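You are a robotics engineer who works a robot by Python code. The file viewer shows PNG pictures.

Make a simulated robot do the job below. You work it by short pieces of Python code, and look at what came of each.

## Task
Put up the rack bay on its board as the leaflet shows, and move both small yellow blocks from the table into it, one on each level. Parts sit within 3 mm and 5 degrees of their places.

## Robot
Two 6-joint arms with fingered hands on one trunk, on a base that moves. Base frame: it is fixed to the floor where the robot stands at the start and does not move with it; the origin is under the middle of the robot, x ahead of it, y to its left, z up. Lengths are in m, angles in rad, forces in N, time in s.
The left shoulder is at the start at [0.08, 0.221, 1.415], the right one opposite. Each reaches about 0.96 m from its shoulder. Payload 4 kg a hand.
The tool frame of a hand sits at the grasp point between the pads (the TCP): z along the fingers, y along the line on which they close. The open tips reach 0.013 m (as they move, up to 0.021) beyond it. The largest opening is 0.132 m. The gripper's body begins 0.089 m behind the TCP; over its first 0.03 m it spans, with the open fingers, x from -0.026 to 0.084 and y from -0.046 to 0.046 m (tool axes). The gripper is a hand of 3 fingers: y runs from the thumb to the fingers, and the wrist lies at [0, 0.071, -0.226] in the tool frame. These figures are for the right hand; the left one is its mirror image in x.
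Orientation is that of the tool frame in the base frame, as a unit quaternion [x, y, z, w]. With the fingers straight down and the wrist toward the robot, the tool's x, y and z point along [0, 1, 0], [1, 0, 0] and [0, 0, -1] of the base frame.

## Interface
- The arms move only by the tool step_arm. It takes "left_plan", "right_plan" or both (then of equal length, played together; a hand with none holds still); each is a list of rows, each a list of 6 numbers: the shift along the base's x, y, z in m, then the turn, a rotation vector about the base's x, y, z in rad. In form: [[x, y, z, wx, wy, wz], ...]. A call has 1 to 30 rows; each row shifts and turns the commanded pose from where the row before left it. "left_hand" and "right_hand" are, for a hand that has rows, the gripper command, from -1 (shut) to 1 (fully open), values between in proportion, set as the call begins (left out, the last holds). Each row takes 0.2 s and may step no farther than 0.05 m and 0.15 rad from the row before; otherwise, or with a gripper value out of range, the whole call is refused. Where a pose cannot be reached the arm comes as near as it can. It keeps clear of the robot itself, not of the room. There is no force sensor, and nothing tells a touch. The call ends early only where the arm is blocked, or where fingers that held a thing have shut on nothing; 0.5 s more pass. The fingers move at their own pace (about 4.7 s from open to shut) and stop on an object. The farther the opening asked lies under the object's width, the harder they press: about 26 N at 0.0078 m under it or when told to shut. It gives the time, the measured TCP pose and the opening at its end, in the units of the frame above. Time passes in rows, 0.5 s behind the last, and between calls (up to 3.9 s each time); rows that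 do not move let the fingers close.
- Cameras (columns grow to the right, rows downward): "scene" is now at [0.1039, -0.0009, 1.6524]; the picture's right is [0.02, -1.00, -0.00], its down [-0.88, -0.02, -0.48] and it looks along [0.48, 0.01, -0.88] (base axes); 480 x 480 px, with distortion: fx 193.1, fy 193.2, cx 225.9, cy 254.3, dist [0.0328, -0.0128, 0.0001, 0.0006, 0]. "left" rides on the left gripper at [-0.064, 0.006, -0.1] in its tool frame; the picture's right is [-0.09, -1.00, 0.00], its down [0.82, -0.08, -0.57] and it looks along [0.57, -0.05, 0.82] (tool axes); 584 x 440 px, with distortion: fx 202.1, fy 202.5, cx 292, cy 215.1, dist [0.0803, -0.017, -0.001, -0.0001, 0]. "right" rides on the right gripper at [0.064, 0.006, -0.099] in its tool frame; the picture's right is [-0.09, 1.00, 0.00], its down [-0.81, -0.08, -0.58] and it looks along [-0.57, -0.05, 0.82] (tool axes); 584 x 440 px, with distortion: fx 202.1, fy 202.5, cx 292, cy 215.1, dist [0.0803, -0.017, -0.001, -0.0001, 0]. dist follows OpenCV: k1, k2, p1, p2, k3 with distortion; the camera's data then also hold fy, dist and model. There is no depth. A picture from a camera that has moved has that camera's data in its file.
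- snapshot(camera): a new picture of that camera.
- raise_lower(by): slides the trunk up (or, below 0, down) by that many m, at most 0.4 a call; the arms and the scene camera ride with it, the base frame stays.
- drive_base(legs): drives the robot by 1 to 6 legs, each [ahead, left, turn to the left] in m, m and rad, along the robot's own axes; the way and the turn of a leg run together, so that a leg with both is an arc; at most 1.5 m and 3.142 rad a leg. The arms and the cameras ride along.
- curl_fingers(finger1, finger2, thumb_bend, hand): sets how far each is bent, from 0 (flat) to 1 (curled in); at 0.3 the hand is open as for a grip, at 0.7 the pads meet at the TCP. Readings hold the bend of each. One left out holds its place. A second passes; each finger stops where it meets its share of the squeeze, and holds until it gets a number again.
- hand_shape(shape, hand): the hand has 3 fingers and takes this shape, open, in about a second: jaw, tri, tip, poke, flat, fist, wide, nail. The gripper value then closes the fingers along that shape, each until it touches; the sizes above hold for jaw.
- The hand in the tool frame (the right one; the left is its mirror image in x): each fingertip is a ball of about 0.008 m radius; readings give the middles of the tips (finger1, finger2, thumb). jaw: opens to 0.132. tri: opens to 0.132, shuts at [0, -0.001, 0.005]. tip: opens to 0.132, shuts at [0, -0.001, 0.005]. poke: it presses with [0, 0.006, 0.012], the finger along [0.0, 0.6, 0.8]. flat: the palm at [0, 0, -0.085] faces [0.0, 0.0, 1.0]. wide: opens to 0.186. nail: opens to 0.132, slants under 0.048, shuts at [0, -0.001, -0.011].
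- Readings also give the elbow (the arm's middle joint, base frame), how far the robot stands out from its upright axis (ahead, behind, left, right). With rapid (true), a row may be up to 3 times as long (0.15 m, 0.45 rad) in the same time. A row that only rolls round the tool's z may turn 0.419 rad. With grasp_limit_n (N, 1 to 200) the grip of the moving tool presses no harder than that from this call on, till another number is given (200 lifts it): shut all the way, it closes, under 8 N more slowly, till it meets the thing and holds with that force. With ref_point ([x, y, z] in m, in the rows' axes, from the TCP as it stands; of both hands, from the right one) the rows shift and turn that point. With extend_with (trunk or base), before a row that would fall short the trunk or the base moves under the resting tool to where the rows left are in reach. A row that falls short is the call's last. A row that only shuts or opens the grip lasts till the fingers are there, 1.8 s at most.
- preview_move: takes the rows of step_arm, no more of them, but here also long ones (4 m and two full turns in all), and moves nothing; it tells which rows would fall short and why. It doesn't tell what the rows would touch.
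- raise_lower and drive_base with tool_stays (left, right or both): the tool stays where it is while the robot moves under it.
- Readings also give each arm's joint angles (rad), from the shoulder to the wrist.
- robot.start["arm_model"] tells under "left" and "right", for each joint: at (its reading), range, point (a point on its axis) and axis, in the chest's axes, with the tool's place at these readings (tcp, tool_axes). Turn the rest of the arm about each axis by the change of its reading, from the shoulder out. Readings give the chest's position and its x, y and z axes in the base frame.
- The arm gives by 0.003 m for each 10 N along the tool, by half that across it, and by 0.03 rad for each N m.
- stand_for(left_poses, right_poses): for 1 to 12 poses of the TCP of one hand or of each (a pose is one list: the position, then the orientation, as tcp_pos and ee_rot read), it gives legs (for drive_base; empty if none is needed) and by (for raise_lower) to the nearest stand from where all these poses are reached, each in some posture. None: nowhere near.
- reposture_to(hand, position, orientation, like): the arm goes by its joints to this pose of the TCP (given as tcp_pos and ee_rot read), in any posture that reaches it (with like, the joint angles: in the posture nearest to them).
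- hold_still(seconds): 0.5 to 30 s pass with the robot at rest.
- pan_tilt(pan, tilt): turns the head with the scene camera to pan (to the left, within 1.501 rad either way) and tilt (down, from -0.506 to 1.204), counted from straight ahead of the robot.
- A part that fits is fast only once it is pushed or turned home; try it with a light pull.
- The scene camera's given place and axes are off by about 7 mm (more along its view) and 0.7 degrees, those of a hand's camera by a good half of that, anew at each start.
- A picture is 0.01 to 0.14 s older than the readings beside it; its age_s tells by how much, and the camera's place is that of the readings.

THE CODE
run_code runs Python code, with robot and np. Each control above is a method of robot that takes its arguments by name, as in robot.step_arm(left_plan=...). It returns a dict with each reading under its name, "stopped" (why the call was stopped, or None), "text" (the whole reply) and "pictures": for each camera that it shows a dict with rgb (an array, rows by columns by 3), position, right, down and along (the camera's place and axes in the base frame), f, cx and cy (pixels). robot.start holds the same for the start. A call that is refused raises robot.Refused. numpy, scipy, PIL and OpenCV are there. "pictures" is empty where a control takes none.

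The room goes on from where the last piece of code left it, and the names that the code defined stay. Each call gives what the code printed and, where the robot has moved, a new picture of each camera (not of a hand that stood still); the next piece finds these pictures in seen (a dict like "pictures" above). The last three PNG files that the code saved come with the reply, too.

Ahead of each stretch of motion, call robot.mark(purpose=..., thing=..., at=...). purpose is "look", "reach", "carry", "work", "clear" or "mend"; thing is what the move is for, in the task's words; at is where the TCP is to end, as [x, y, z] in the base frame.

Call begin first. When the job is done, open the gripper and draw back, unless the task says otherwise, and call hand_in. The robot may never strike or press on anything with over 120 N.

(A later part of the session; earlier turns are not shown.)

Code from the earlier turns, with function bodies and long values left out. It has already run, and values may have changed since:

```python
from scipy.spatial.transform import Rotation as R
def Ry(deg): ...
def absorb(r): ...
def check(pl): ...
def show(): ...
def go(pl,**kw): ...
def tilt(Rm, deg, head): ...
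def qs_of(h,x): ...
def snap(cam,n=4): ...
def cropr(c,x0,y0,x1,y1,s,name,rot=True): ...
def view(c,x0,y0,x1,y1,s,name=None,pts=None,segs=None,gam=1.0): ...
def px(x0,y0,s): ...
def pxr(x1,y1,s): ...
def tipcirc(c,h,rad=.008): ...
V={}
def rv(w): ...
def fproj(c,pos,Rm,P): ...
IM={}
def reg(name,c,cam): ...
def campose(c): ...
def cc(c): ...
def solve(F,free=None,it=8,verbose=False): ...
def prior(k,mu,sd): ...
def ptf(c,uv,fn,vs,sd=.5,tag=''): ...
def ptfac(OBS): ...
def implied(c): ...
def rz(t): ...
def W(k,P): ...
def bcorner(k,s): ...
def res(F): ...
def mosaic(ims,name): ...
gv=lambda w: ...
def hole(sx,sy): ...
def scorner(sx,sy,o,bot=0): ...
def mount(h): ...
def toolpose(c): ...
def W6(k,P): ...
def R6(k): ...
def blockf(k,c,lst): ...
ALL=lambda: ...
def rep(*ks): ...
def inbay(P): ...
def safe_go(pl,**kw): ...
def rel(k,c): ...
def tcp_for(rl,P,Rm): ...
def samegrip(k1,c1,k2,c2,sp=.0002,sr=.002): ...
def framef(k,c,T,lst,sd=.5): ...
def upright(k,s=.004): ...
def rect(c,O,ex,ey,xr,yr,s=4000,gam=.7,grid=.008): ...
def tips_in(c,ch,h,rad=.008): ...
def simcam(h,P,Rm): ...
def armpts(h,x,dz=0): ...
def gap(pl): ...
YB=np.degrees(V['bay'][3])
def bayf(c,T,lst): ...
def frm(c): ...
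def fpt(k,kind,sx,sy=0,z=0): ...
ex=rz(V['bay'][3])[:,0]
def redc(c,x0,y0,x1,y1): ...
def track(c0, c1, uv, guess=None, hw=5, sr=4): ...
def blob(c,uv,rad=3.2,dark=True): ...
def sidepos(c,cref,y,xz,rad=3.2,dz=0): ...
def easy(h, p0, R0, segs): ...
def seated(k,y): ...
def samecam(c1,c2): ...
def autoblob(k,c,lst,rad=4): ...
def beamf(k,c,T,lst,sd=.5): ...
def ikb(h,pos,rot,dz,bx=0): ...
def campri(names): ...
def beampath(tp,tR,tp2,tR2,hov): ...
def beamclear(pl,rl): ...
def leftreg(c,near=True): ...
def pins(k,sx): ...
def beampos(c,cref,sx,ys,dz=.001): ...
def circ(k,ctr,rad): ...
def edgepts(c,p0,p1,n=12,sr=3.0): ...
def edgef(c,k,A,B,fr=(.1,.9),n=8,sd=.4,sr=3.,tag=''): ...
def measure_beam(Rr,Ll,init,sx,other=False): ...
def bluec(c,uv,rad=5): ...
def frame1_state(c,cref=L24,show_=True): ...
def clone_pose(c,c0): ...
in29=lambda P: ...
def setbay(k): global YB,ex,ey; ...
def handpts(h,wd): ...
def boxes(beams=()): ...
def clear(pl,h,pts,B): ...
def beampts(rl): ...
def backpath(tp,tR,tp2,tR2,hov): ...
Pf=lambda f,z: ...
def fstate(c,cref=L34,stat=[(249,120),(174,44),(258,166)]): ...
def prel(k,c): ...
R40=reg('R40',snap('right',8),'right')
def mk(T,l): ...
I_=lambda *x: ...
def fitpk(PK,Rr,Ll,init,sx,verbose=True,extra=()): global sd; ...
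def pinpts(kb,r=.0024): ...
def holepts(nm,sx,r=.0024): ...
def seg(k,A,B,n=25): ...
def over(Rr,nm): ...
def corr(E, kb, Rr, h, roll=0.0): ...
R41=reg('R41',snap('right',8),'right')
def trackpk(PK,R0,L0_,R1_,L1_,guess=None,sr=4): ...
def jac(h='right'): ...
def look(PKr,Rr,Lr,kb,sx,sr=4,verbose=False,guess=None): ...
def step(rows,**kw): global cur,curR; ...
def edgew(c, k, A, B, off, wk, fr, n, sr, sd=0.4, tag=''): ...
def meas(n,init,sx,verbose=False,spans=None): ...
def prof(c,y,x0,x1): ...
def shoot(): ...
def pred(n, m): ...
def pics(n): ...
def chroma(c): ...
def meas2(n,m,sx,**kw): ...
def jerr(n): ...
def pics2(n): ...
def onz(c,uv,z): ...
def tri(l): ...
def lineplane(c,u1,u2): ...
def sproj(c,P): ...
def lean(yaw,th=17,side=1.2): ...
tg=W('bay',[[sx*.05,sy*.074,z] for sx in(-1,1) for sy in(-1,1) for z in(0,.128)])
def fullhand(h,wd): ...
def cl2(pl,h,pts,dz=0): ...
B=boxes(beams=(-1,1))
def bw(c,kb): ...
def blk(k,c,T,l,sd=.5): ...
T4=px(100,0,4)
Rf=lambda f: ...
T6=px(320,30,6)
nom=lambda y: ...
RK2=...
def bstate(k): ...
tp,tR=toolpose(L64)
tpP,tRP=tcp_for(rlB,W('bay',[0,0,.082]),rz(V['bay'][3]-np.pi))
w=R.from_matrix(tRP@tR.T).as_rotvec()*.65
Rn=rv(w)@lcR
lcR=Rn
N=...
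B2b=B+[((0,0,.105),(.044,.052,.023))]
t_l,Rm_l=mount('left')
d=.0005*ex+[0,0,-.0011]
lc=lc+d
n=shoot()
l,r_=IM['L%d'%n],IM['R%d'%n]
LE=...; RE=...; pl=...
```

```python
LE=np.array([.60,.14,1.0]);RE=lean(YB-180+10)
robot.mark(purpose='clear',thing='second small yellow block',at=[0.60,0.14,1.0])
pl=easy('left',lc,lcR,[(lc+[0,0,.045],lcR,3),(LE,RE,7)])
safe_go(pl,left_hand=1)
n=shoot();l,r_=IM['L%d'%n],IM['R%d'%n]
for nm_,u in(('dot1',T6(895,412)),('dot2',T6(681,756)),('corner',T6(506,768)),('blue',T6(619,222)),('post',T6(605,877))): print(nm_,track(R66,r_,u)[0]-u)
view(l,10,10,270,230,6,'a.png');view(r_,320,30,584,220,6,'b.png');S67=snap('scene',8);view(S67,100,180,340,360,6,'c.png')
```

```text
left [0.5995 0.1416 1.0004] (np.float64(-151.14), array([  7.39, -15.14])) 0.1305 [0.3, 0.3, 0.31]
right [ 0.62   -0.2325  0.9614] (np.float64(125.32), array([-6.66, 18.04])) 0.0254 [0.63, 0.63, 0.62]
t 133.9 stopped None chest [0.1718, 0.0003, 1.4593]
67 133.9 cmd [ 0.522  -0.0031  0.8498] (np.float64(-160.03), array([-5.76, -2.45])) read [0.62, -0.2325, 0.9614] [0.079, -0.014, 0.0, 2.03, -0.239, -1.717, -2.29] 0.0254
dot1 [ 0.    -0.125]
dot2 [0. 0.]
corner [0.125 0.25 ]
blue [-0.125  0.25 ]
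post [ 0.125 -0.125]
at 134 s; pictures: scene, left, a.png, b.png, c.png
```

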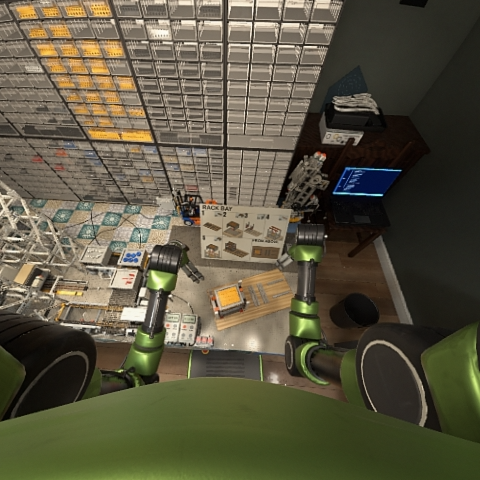

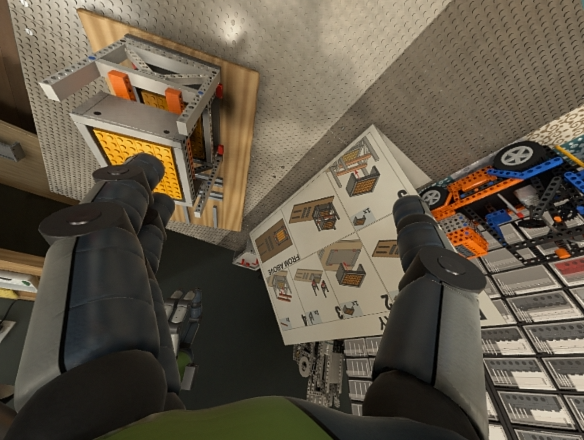

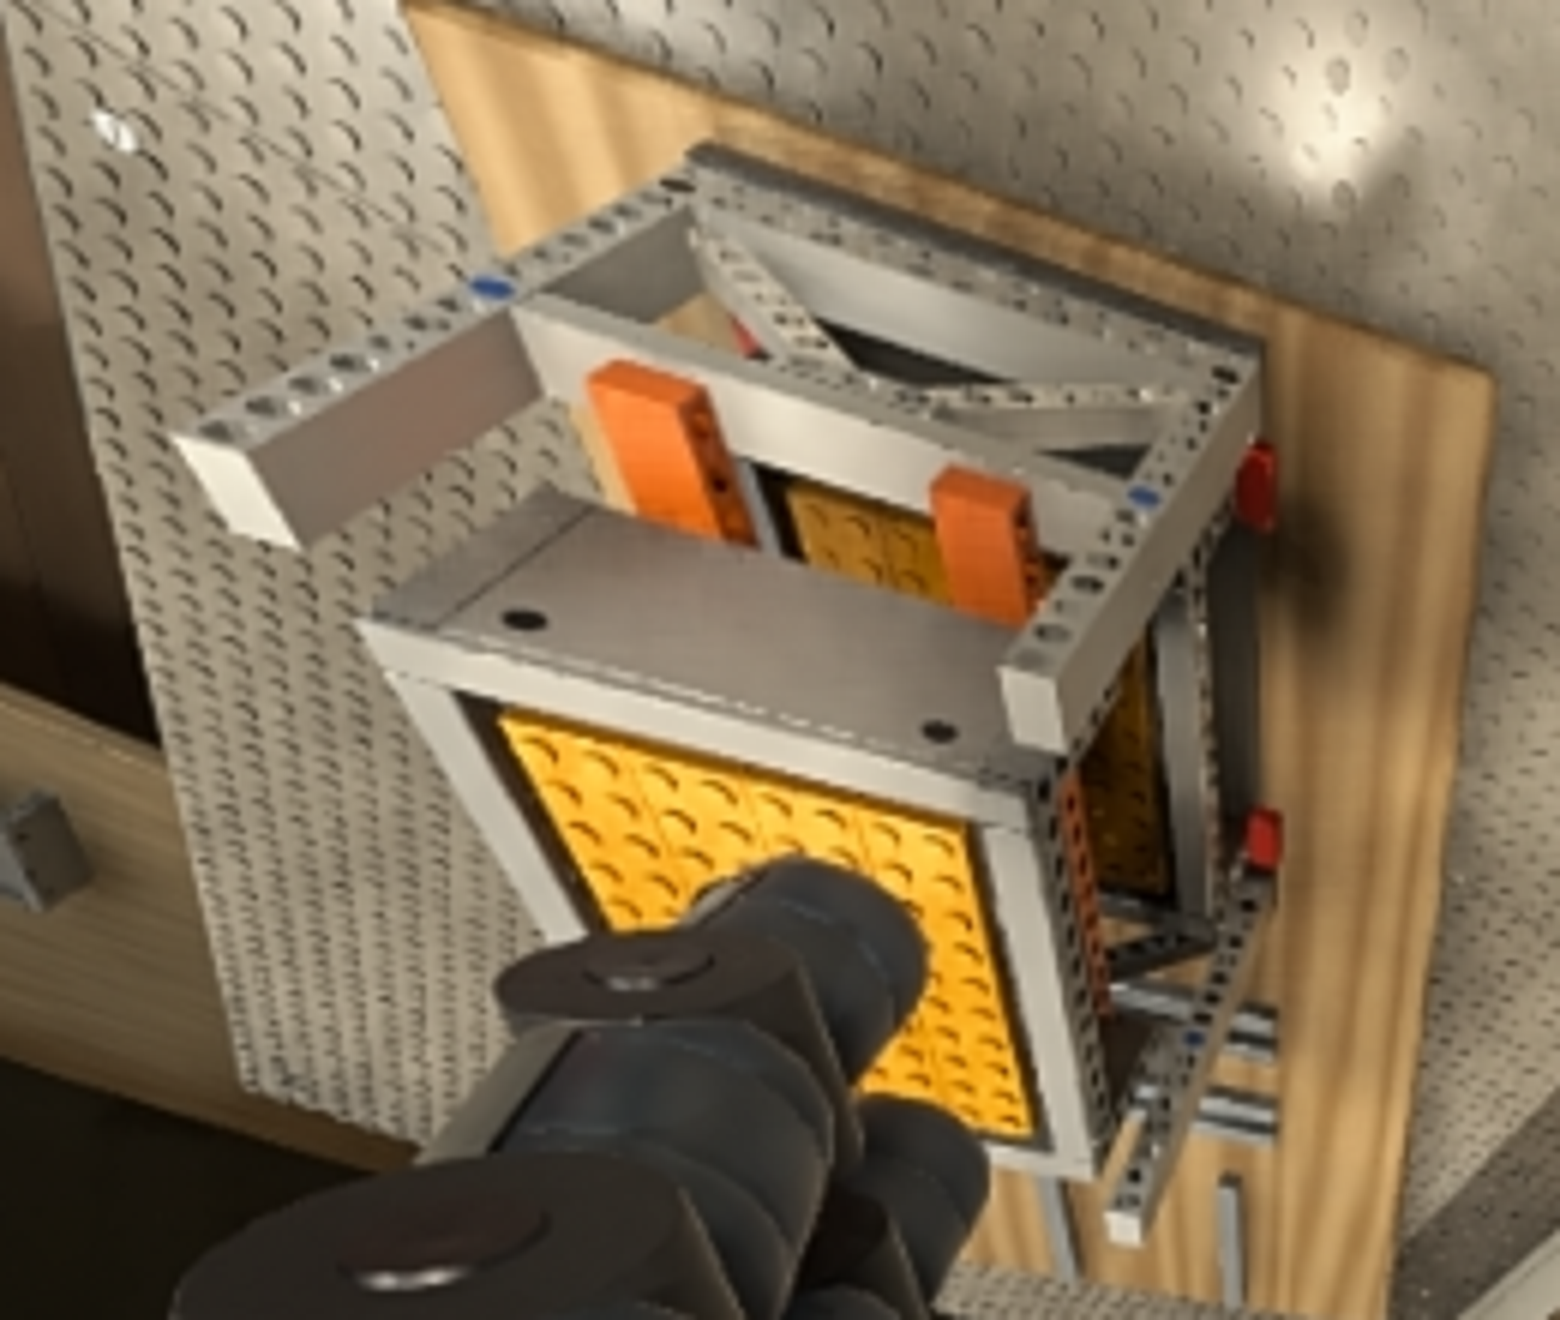

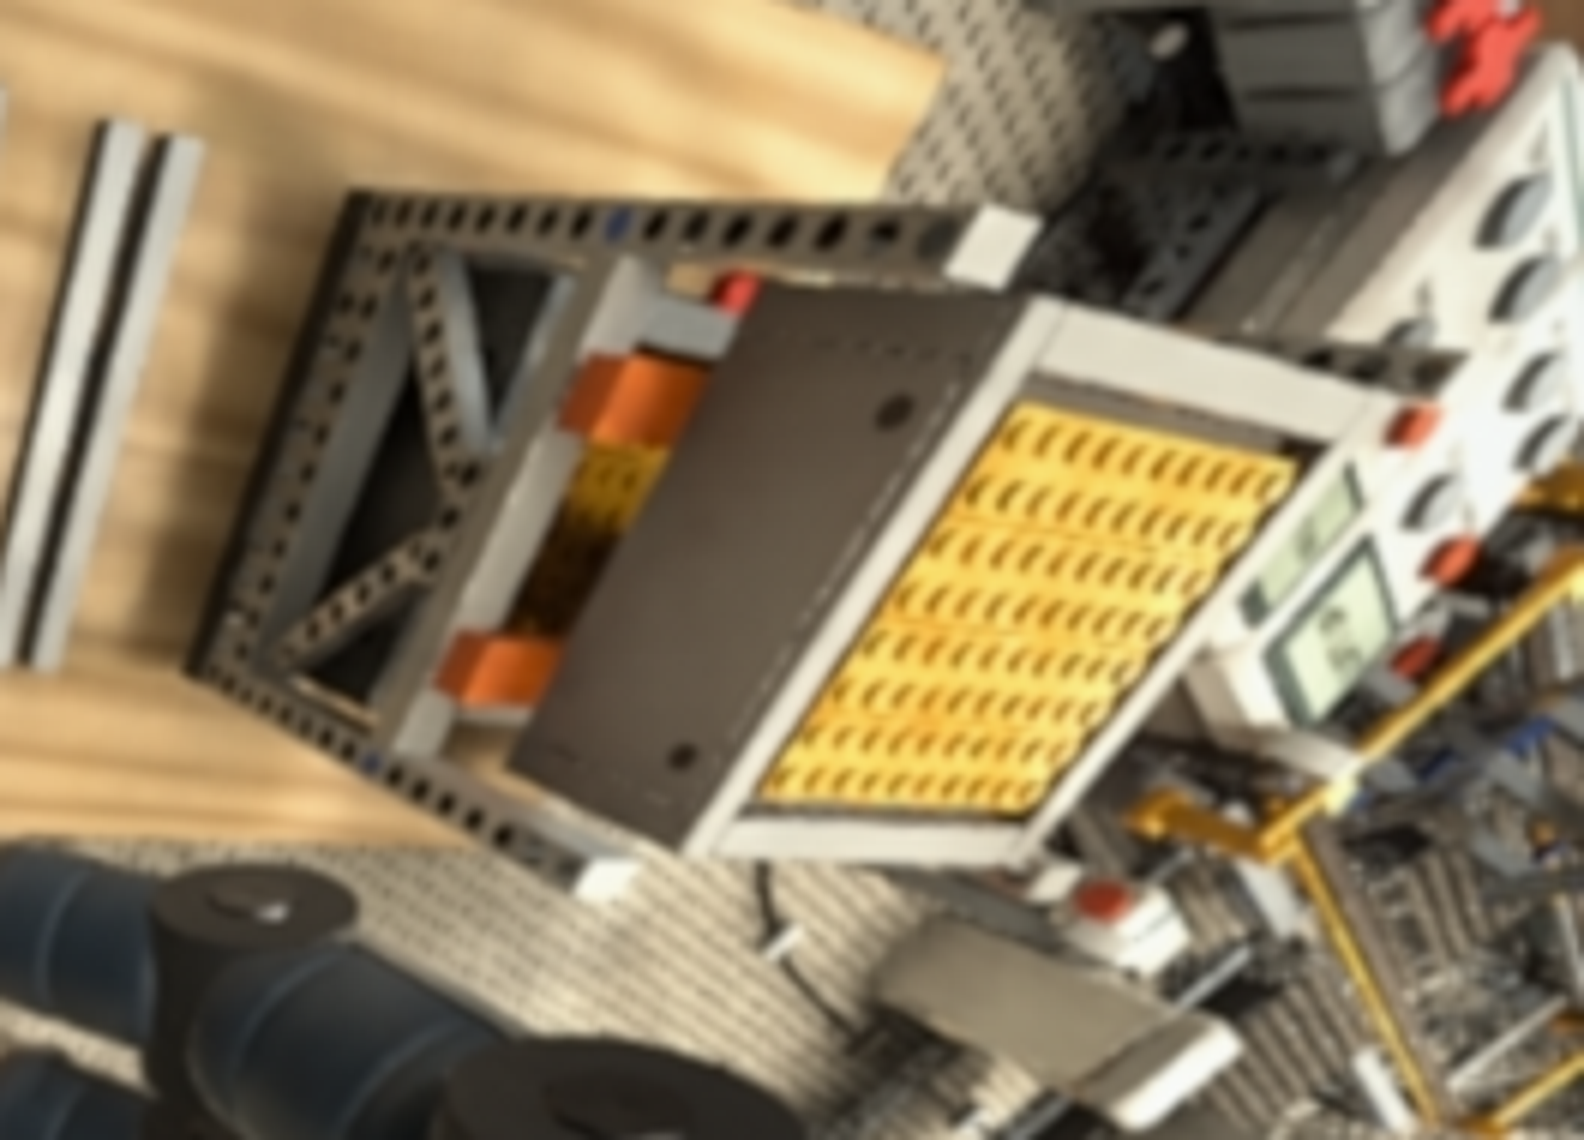

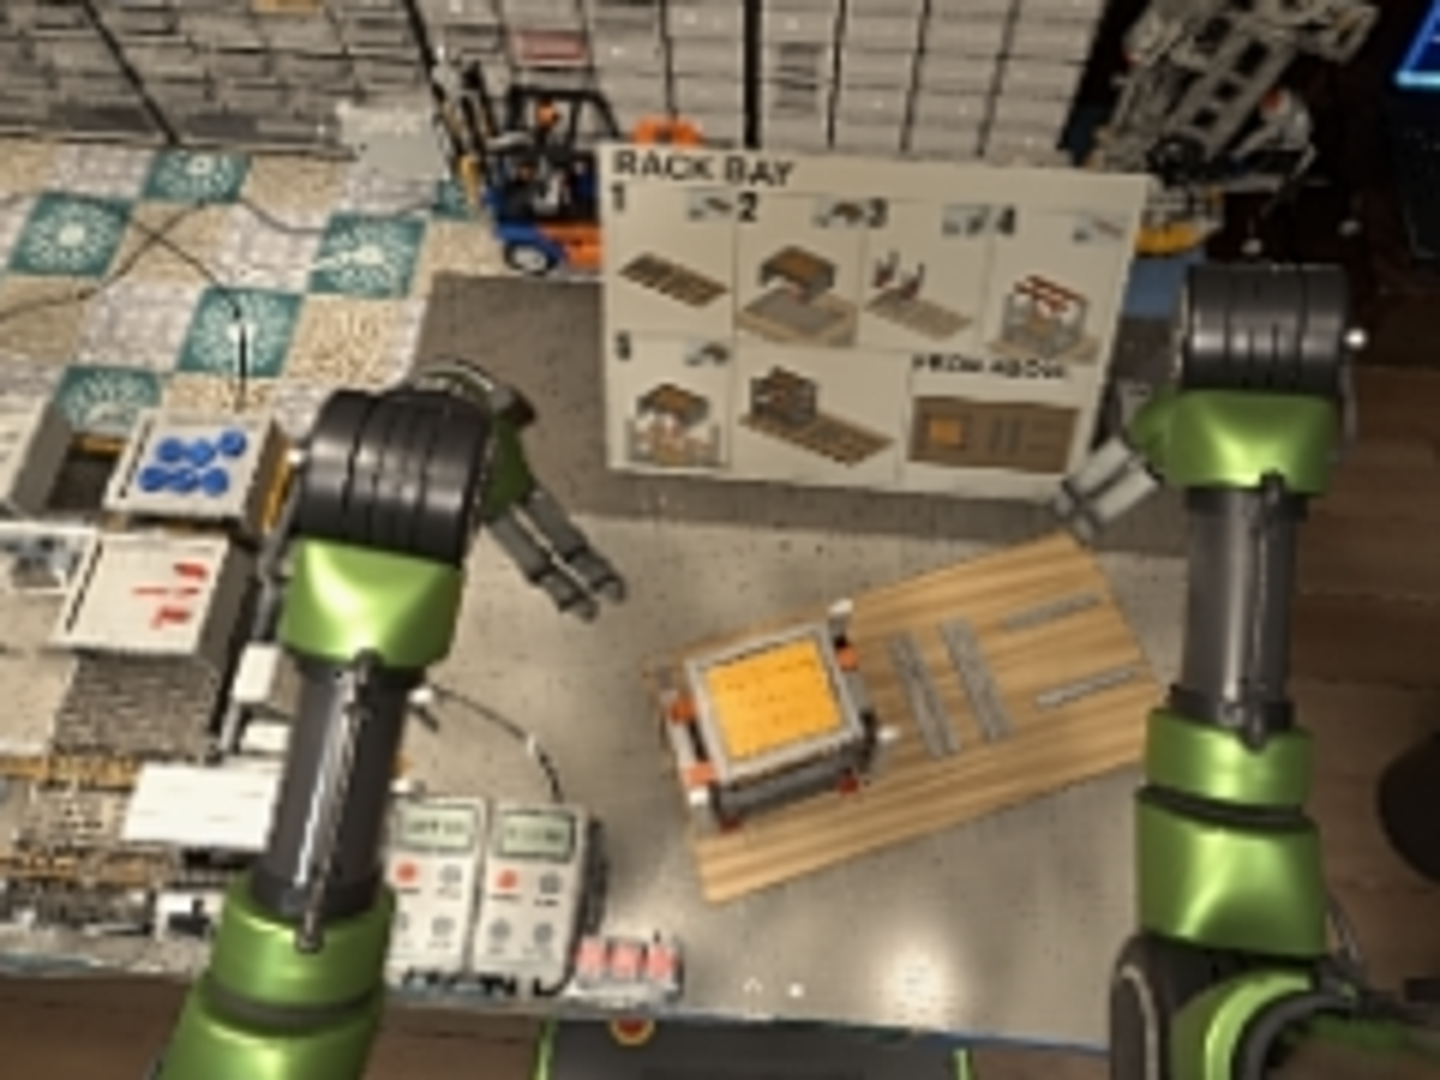

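```python
zt=.7625+.0455
for c,uv,nm_ in((R40,px(80,0,4)(364,395),'far right'),(R40,px(80,0,4)(918,367),'near right'),(R41,px(80,0,4)(337,398),'far right'),(R56,px(140,0,4)(429,372),'far right'),(L66,T4(1076,232),'far left')):
    print('lower block corner',nm_,(inbay(onz(cc(c),uv,zt))*1000).round(1),'(nominal +-43.7, +-52)')
V['B2_66']=V['B2_65'].copy()
N=framef('F2n',R67,T6,RK2)
N+=framef('F1n',L66,T4,[((84,290),('top',-1,-1)),((194,305),('topin',-1,-1)),((97,72),('topin',-1,1)),((414,117),('junc',-1,-1)),((1311,431),('topin',1,-1)),((1408,437),('top',1,-1)),((1429,234),('topin',1,1)),((1542,243),('top',1,1)),((1154,205),('junc',1,-1)),((1205,58),('junc',1,1))])
N+=framef('F2n',L66,T4,[((468,1055),('top',-1,-1)),((509,1058),('topin',-1,-1)),((921,1087),('topin',1,-1)),((959,1089),('top',1,-1))])
N+=blk('B2_66',L66,T4,[((264,443),(1,-1,1)),((1232,544),(-1,-1,1)),((485,1006),(1,1,1)),((943,1038),(-1,1,1)),((413,255),(1,-1,0)),((1132,340),(-1,-1,0))])
N+=blk('B2_66',R67,T6,[((506,768),(-1,1,0)),((681,854),(-1,1,1)),((1021,865),(-1,-1,1)),((762,279),(1,1,0)),((1032,294),(1,1,1)),((1400,395),(1,-1,1))])
sd=solve(N+campri(['L66','R67']),{'B2_66','n_L66','n_R67'});bstate('B2_66');print('rms px',np.sqrt(np.mean([f['f']()**2 for f in N]))*.5)
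for nm_,u in(('near beam end',T6(597,392)),('far beam end',T6(462,662)),('F2 post',T6(830,231)),('F2 foot',T6(365,205)),('F1 post',T6(1425,368)),('board rest',T6(180,145))): print(nm_,'shift since before the upper block',track(R62,R67,u,hw=4,sr=2)[0]-u)
```

```text
lower block corner far right [ 45.5 -53.2  38.1] (nominal +-43.7, +-52)
lower block corner near right [-42.  -53.5  38.1] (nominal +-43.7, +-52)
lower block corner far right [ 45.1 -53.3  38.1] (nominal +-43.7, +-52)
lower block corner far right [ 44.7 -53.2  38.1] (nominal +-43.7, +-52)
lower block corner far left [45.3 52.2 38.1] (nominal +-43.7, +-52)
B2_66 in bay mm [-0.2 -0.1 82.2] rot deg [ 0.16 -0.01 -0.19]
rms px 0.3720938976669574
near beam end shift since before the upper block [-0.375  1.5  ]
far beam end shift since before the upper block [0.25 1.  ]
F2 post shift since before the upper block [ 0.25  -0.125]
F2 foot shift since before the upper block [0.   0.25]
F1 post shift since before the upper block [ 0.5   -0.125]
board rest shift since before the upper block [0.    0.125]
at 134 s; pictures: none, as the robot has not moved
```

```python
for nm_,u in(('near beam end',T6(585,392)),('far beam end',T6(455,662))): print(nm_,track(R64,R67,u,hw=7,sr=2)[0]-u,track(R65,R67,u,hw=7,sr=2)[0]-u)
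pp=fproj(R67,*campose(R67),np.vstack([W6(k,[[-.072,y,z] for y in(-.0062,.0062) for z in(0,.01)]) for k in('Mn','Mf')]))
mosaic([view(c,380,80,440,160,12,pts=pp) for c in(R62,R67)],'a.png')
```

```text
near beam end [-0.125  0.125] [-0.125  0.125]
far beam end [-0.25  0.  ] [0. 0.]
at 134 s; pictures: a.png
```

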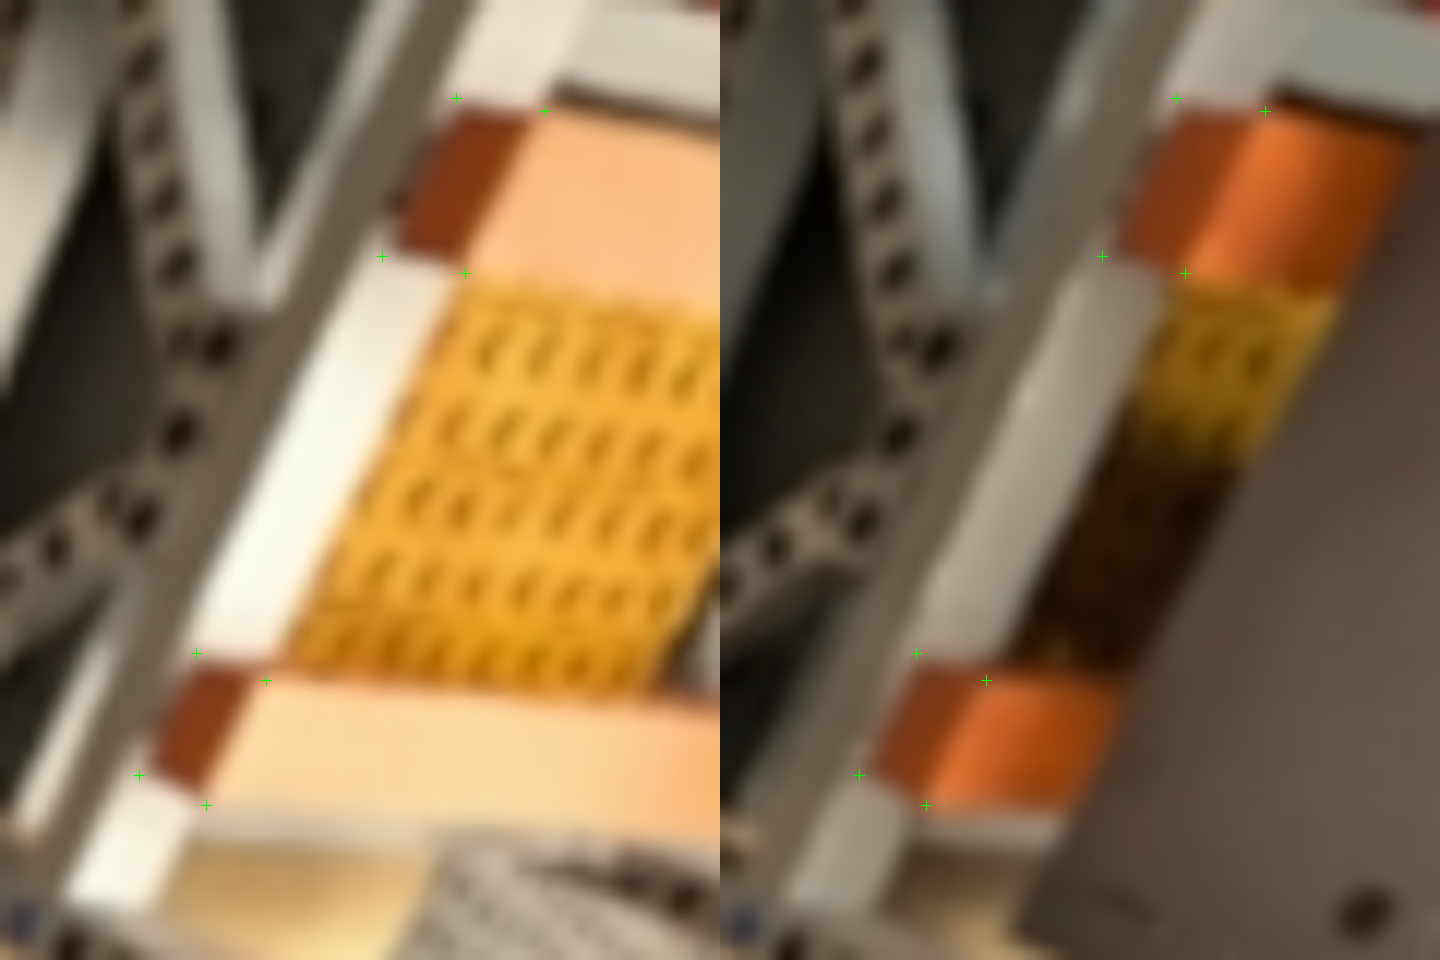

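Request:
hand_in()

```text
Handed in.
```

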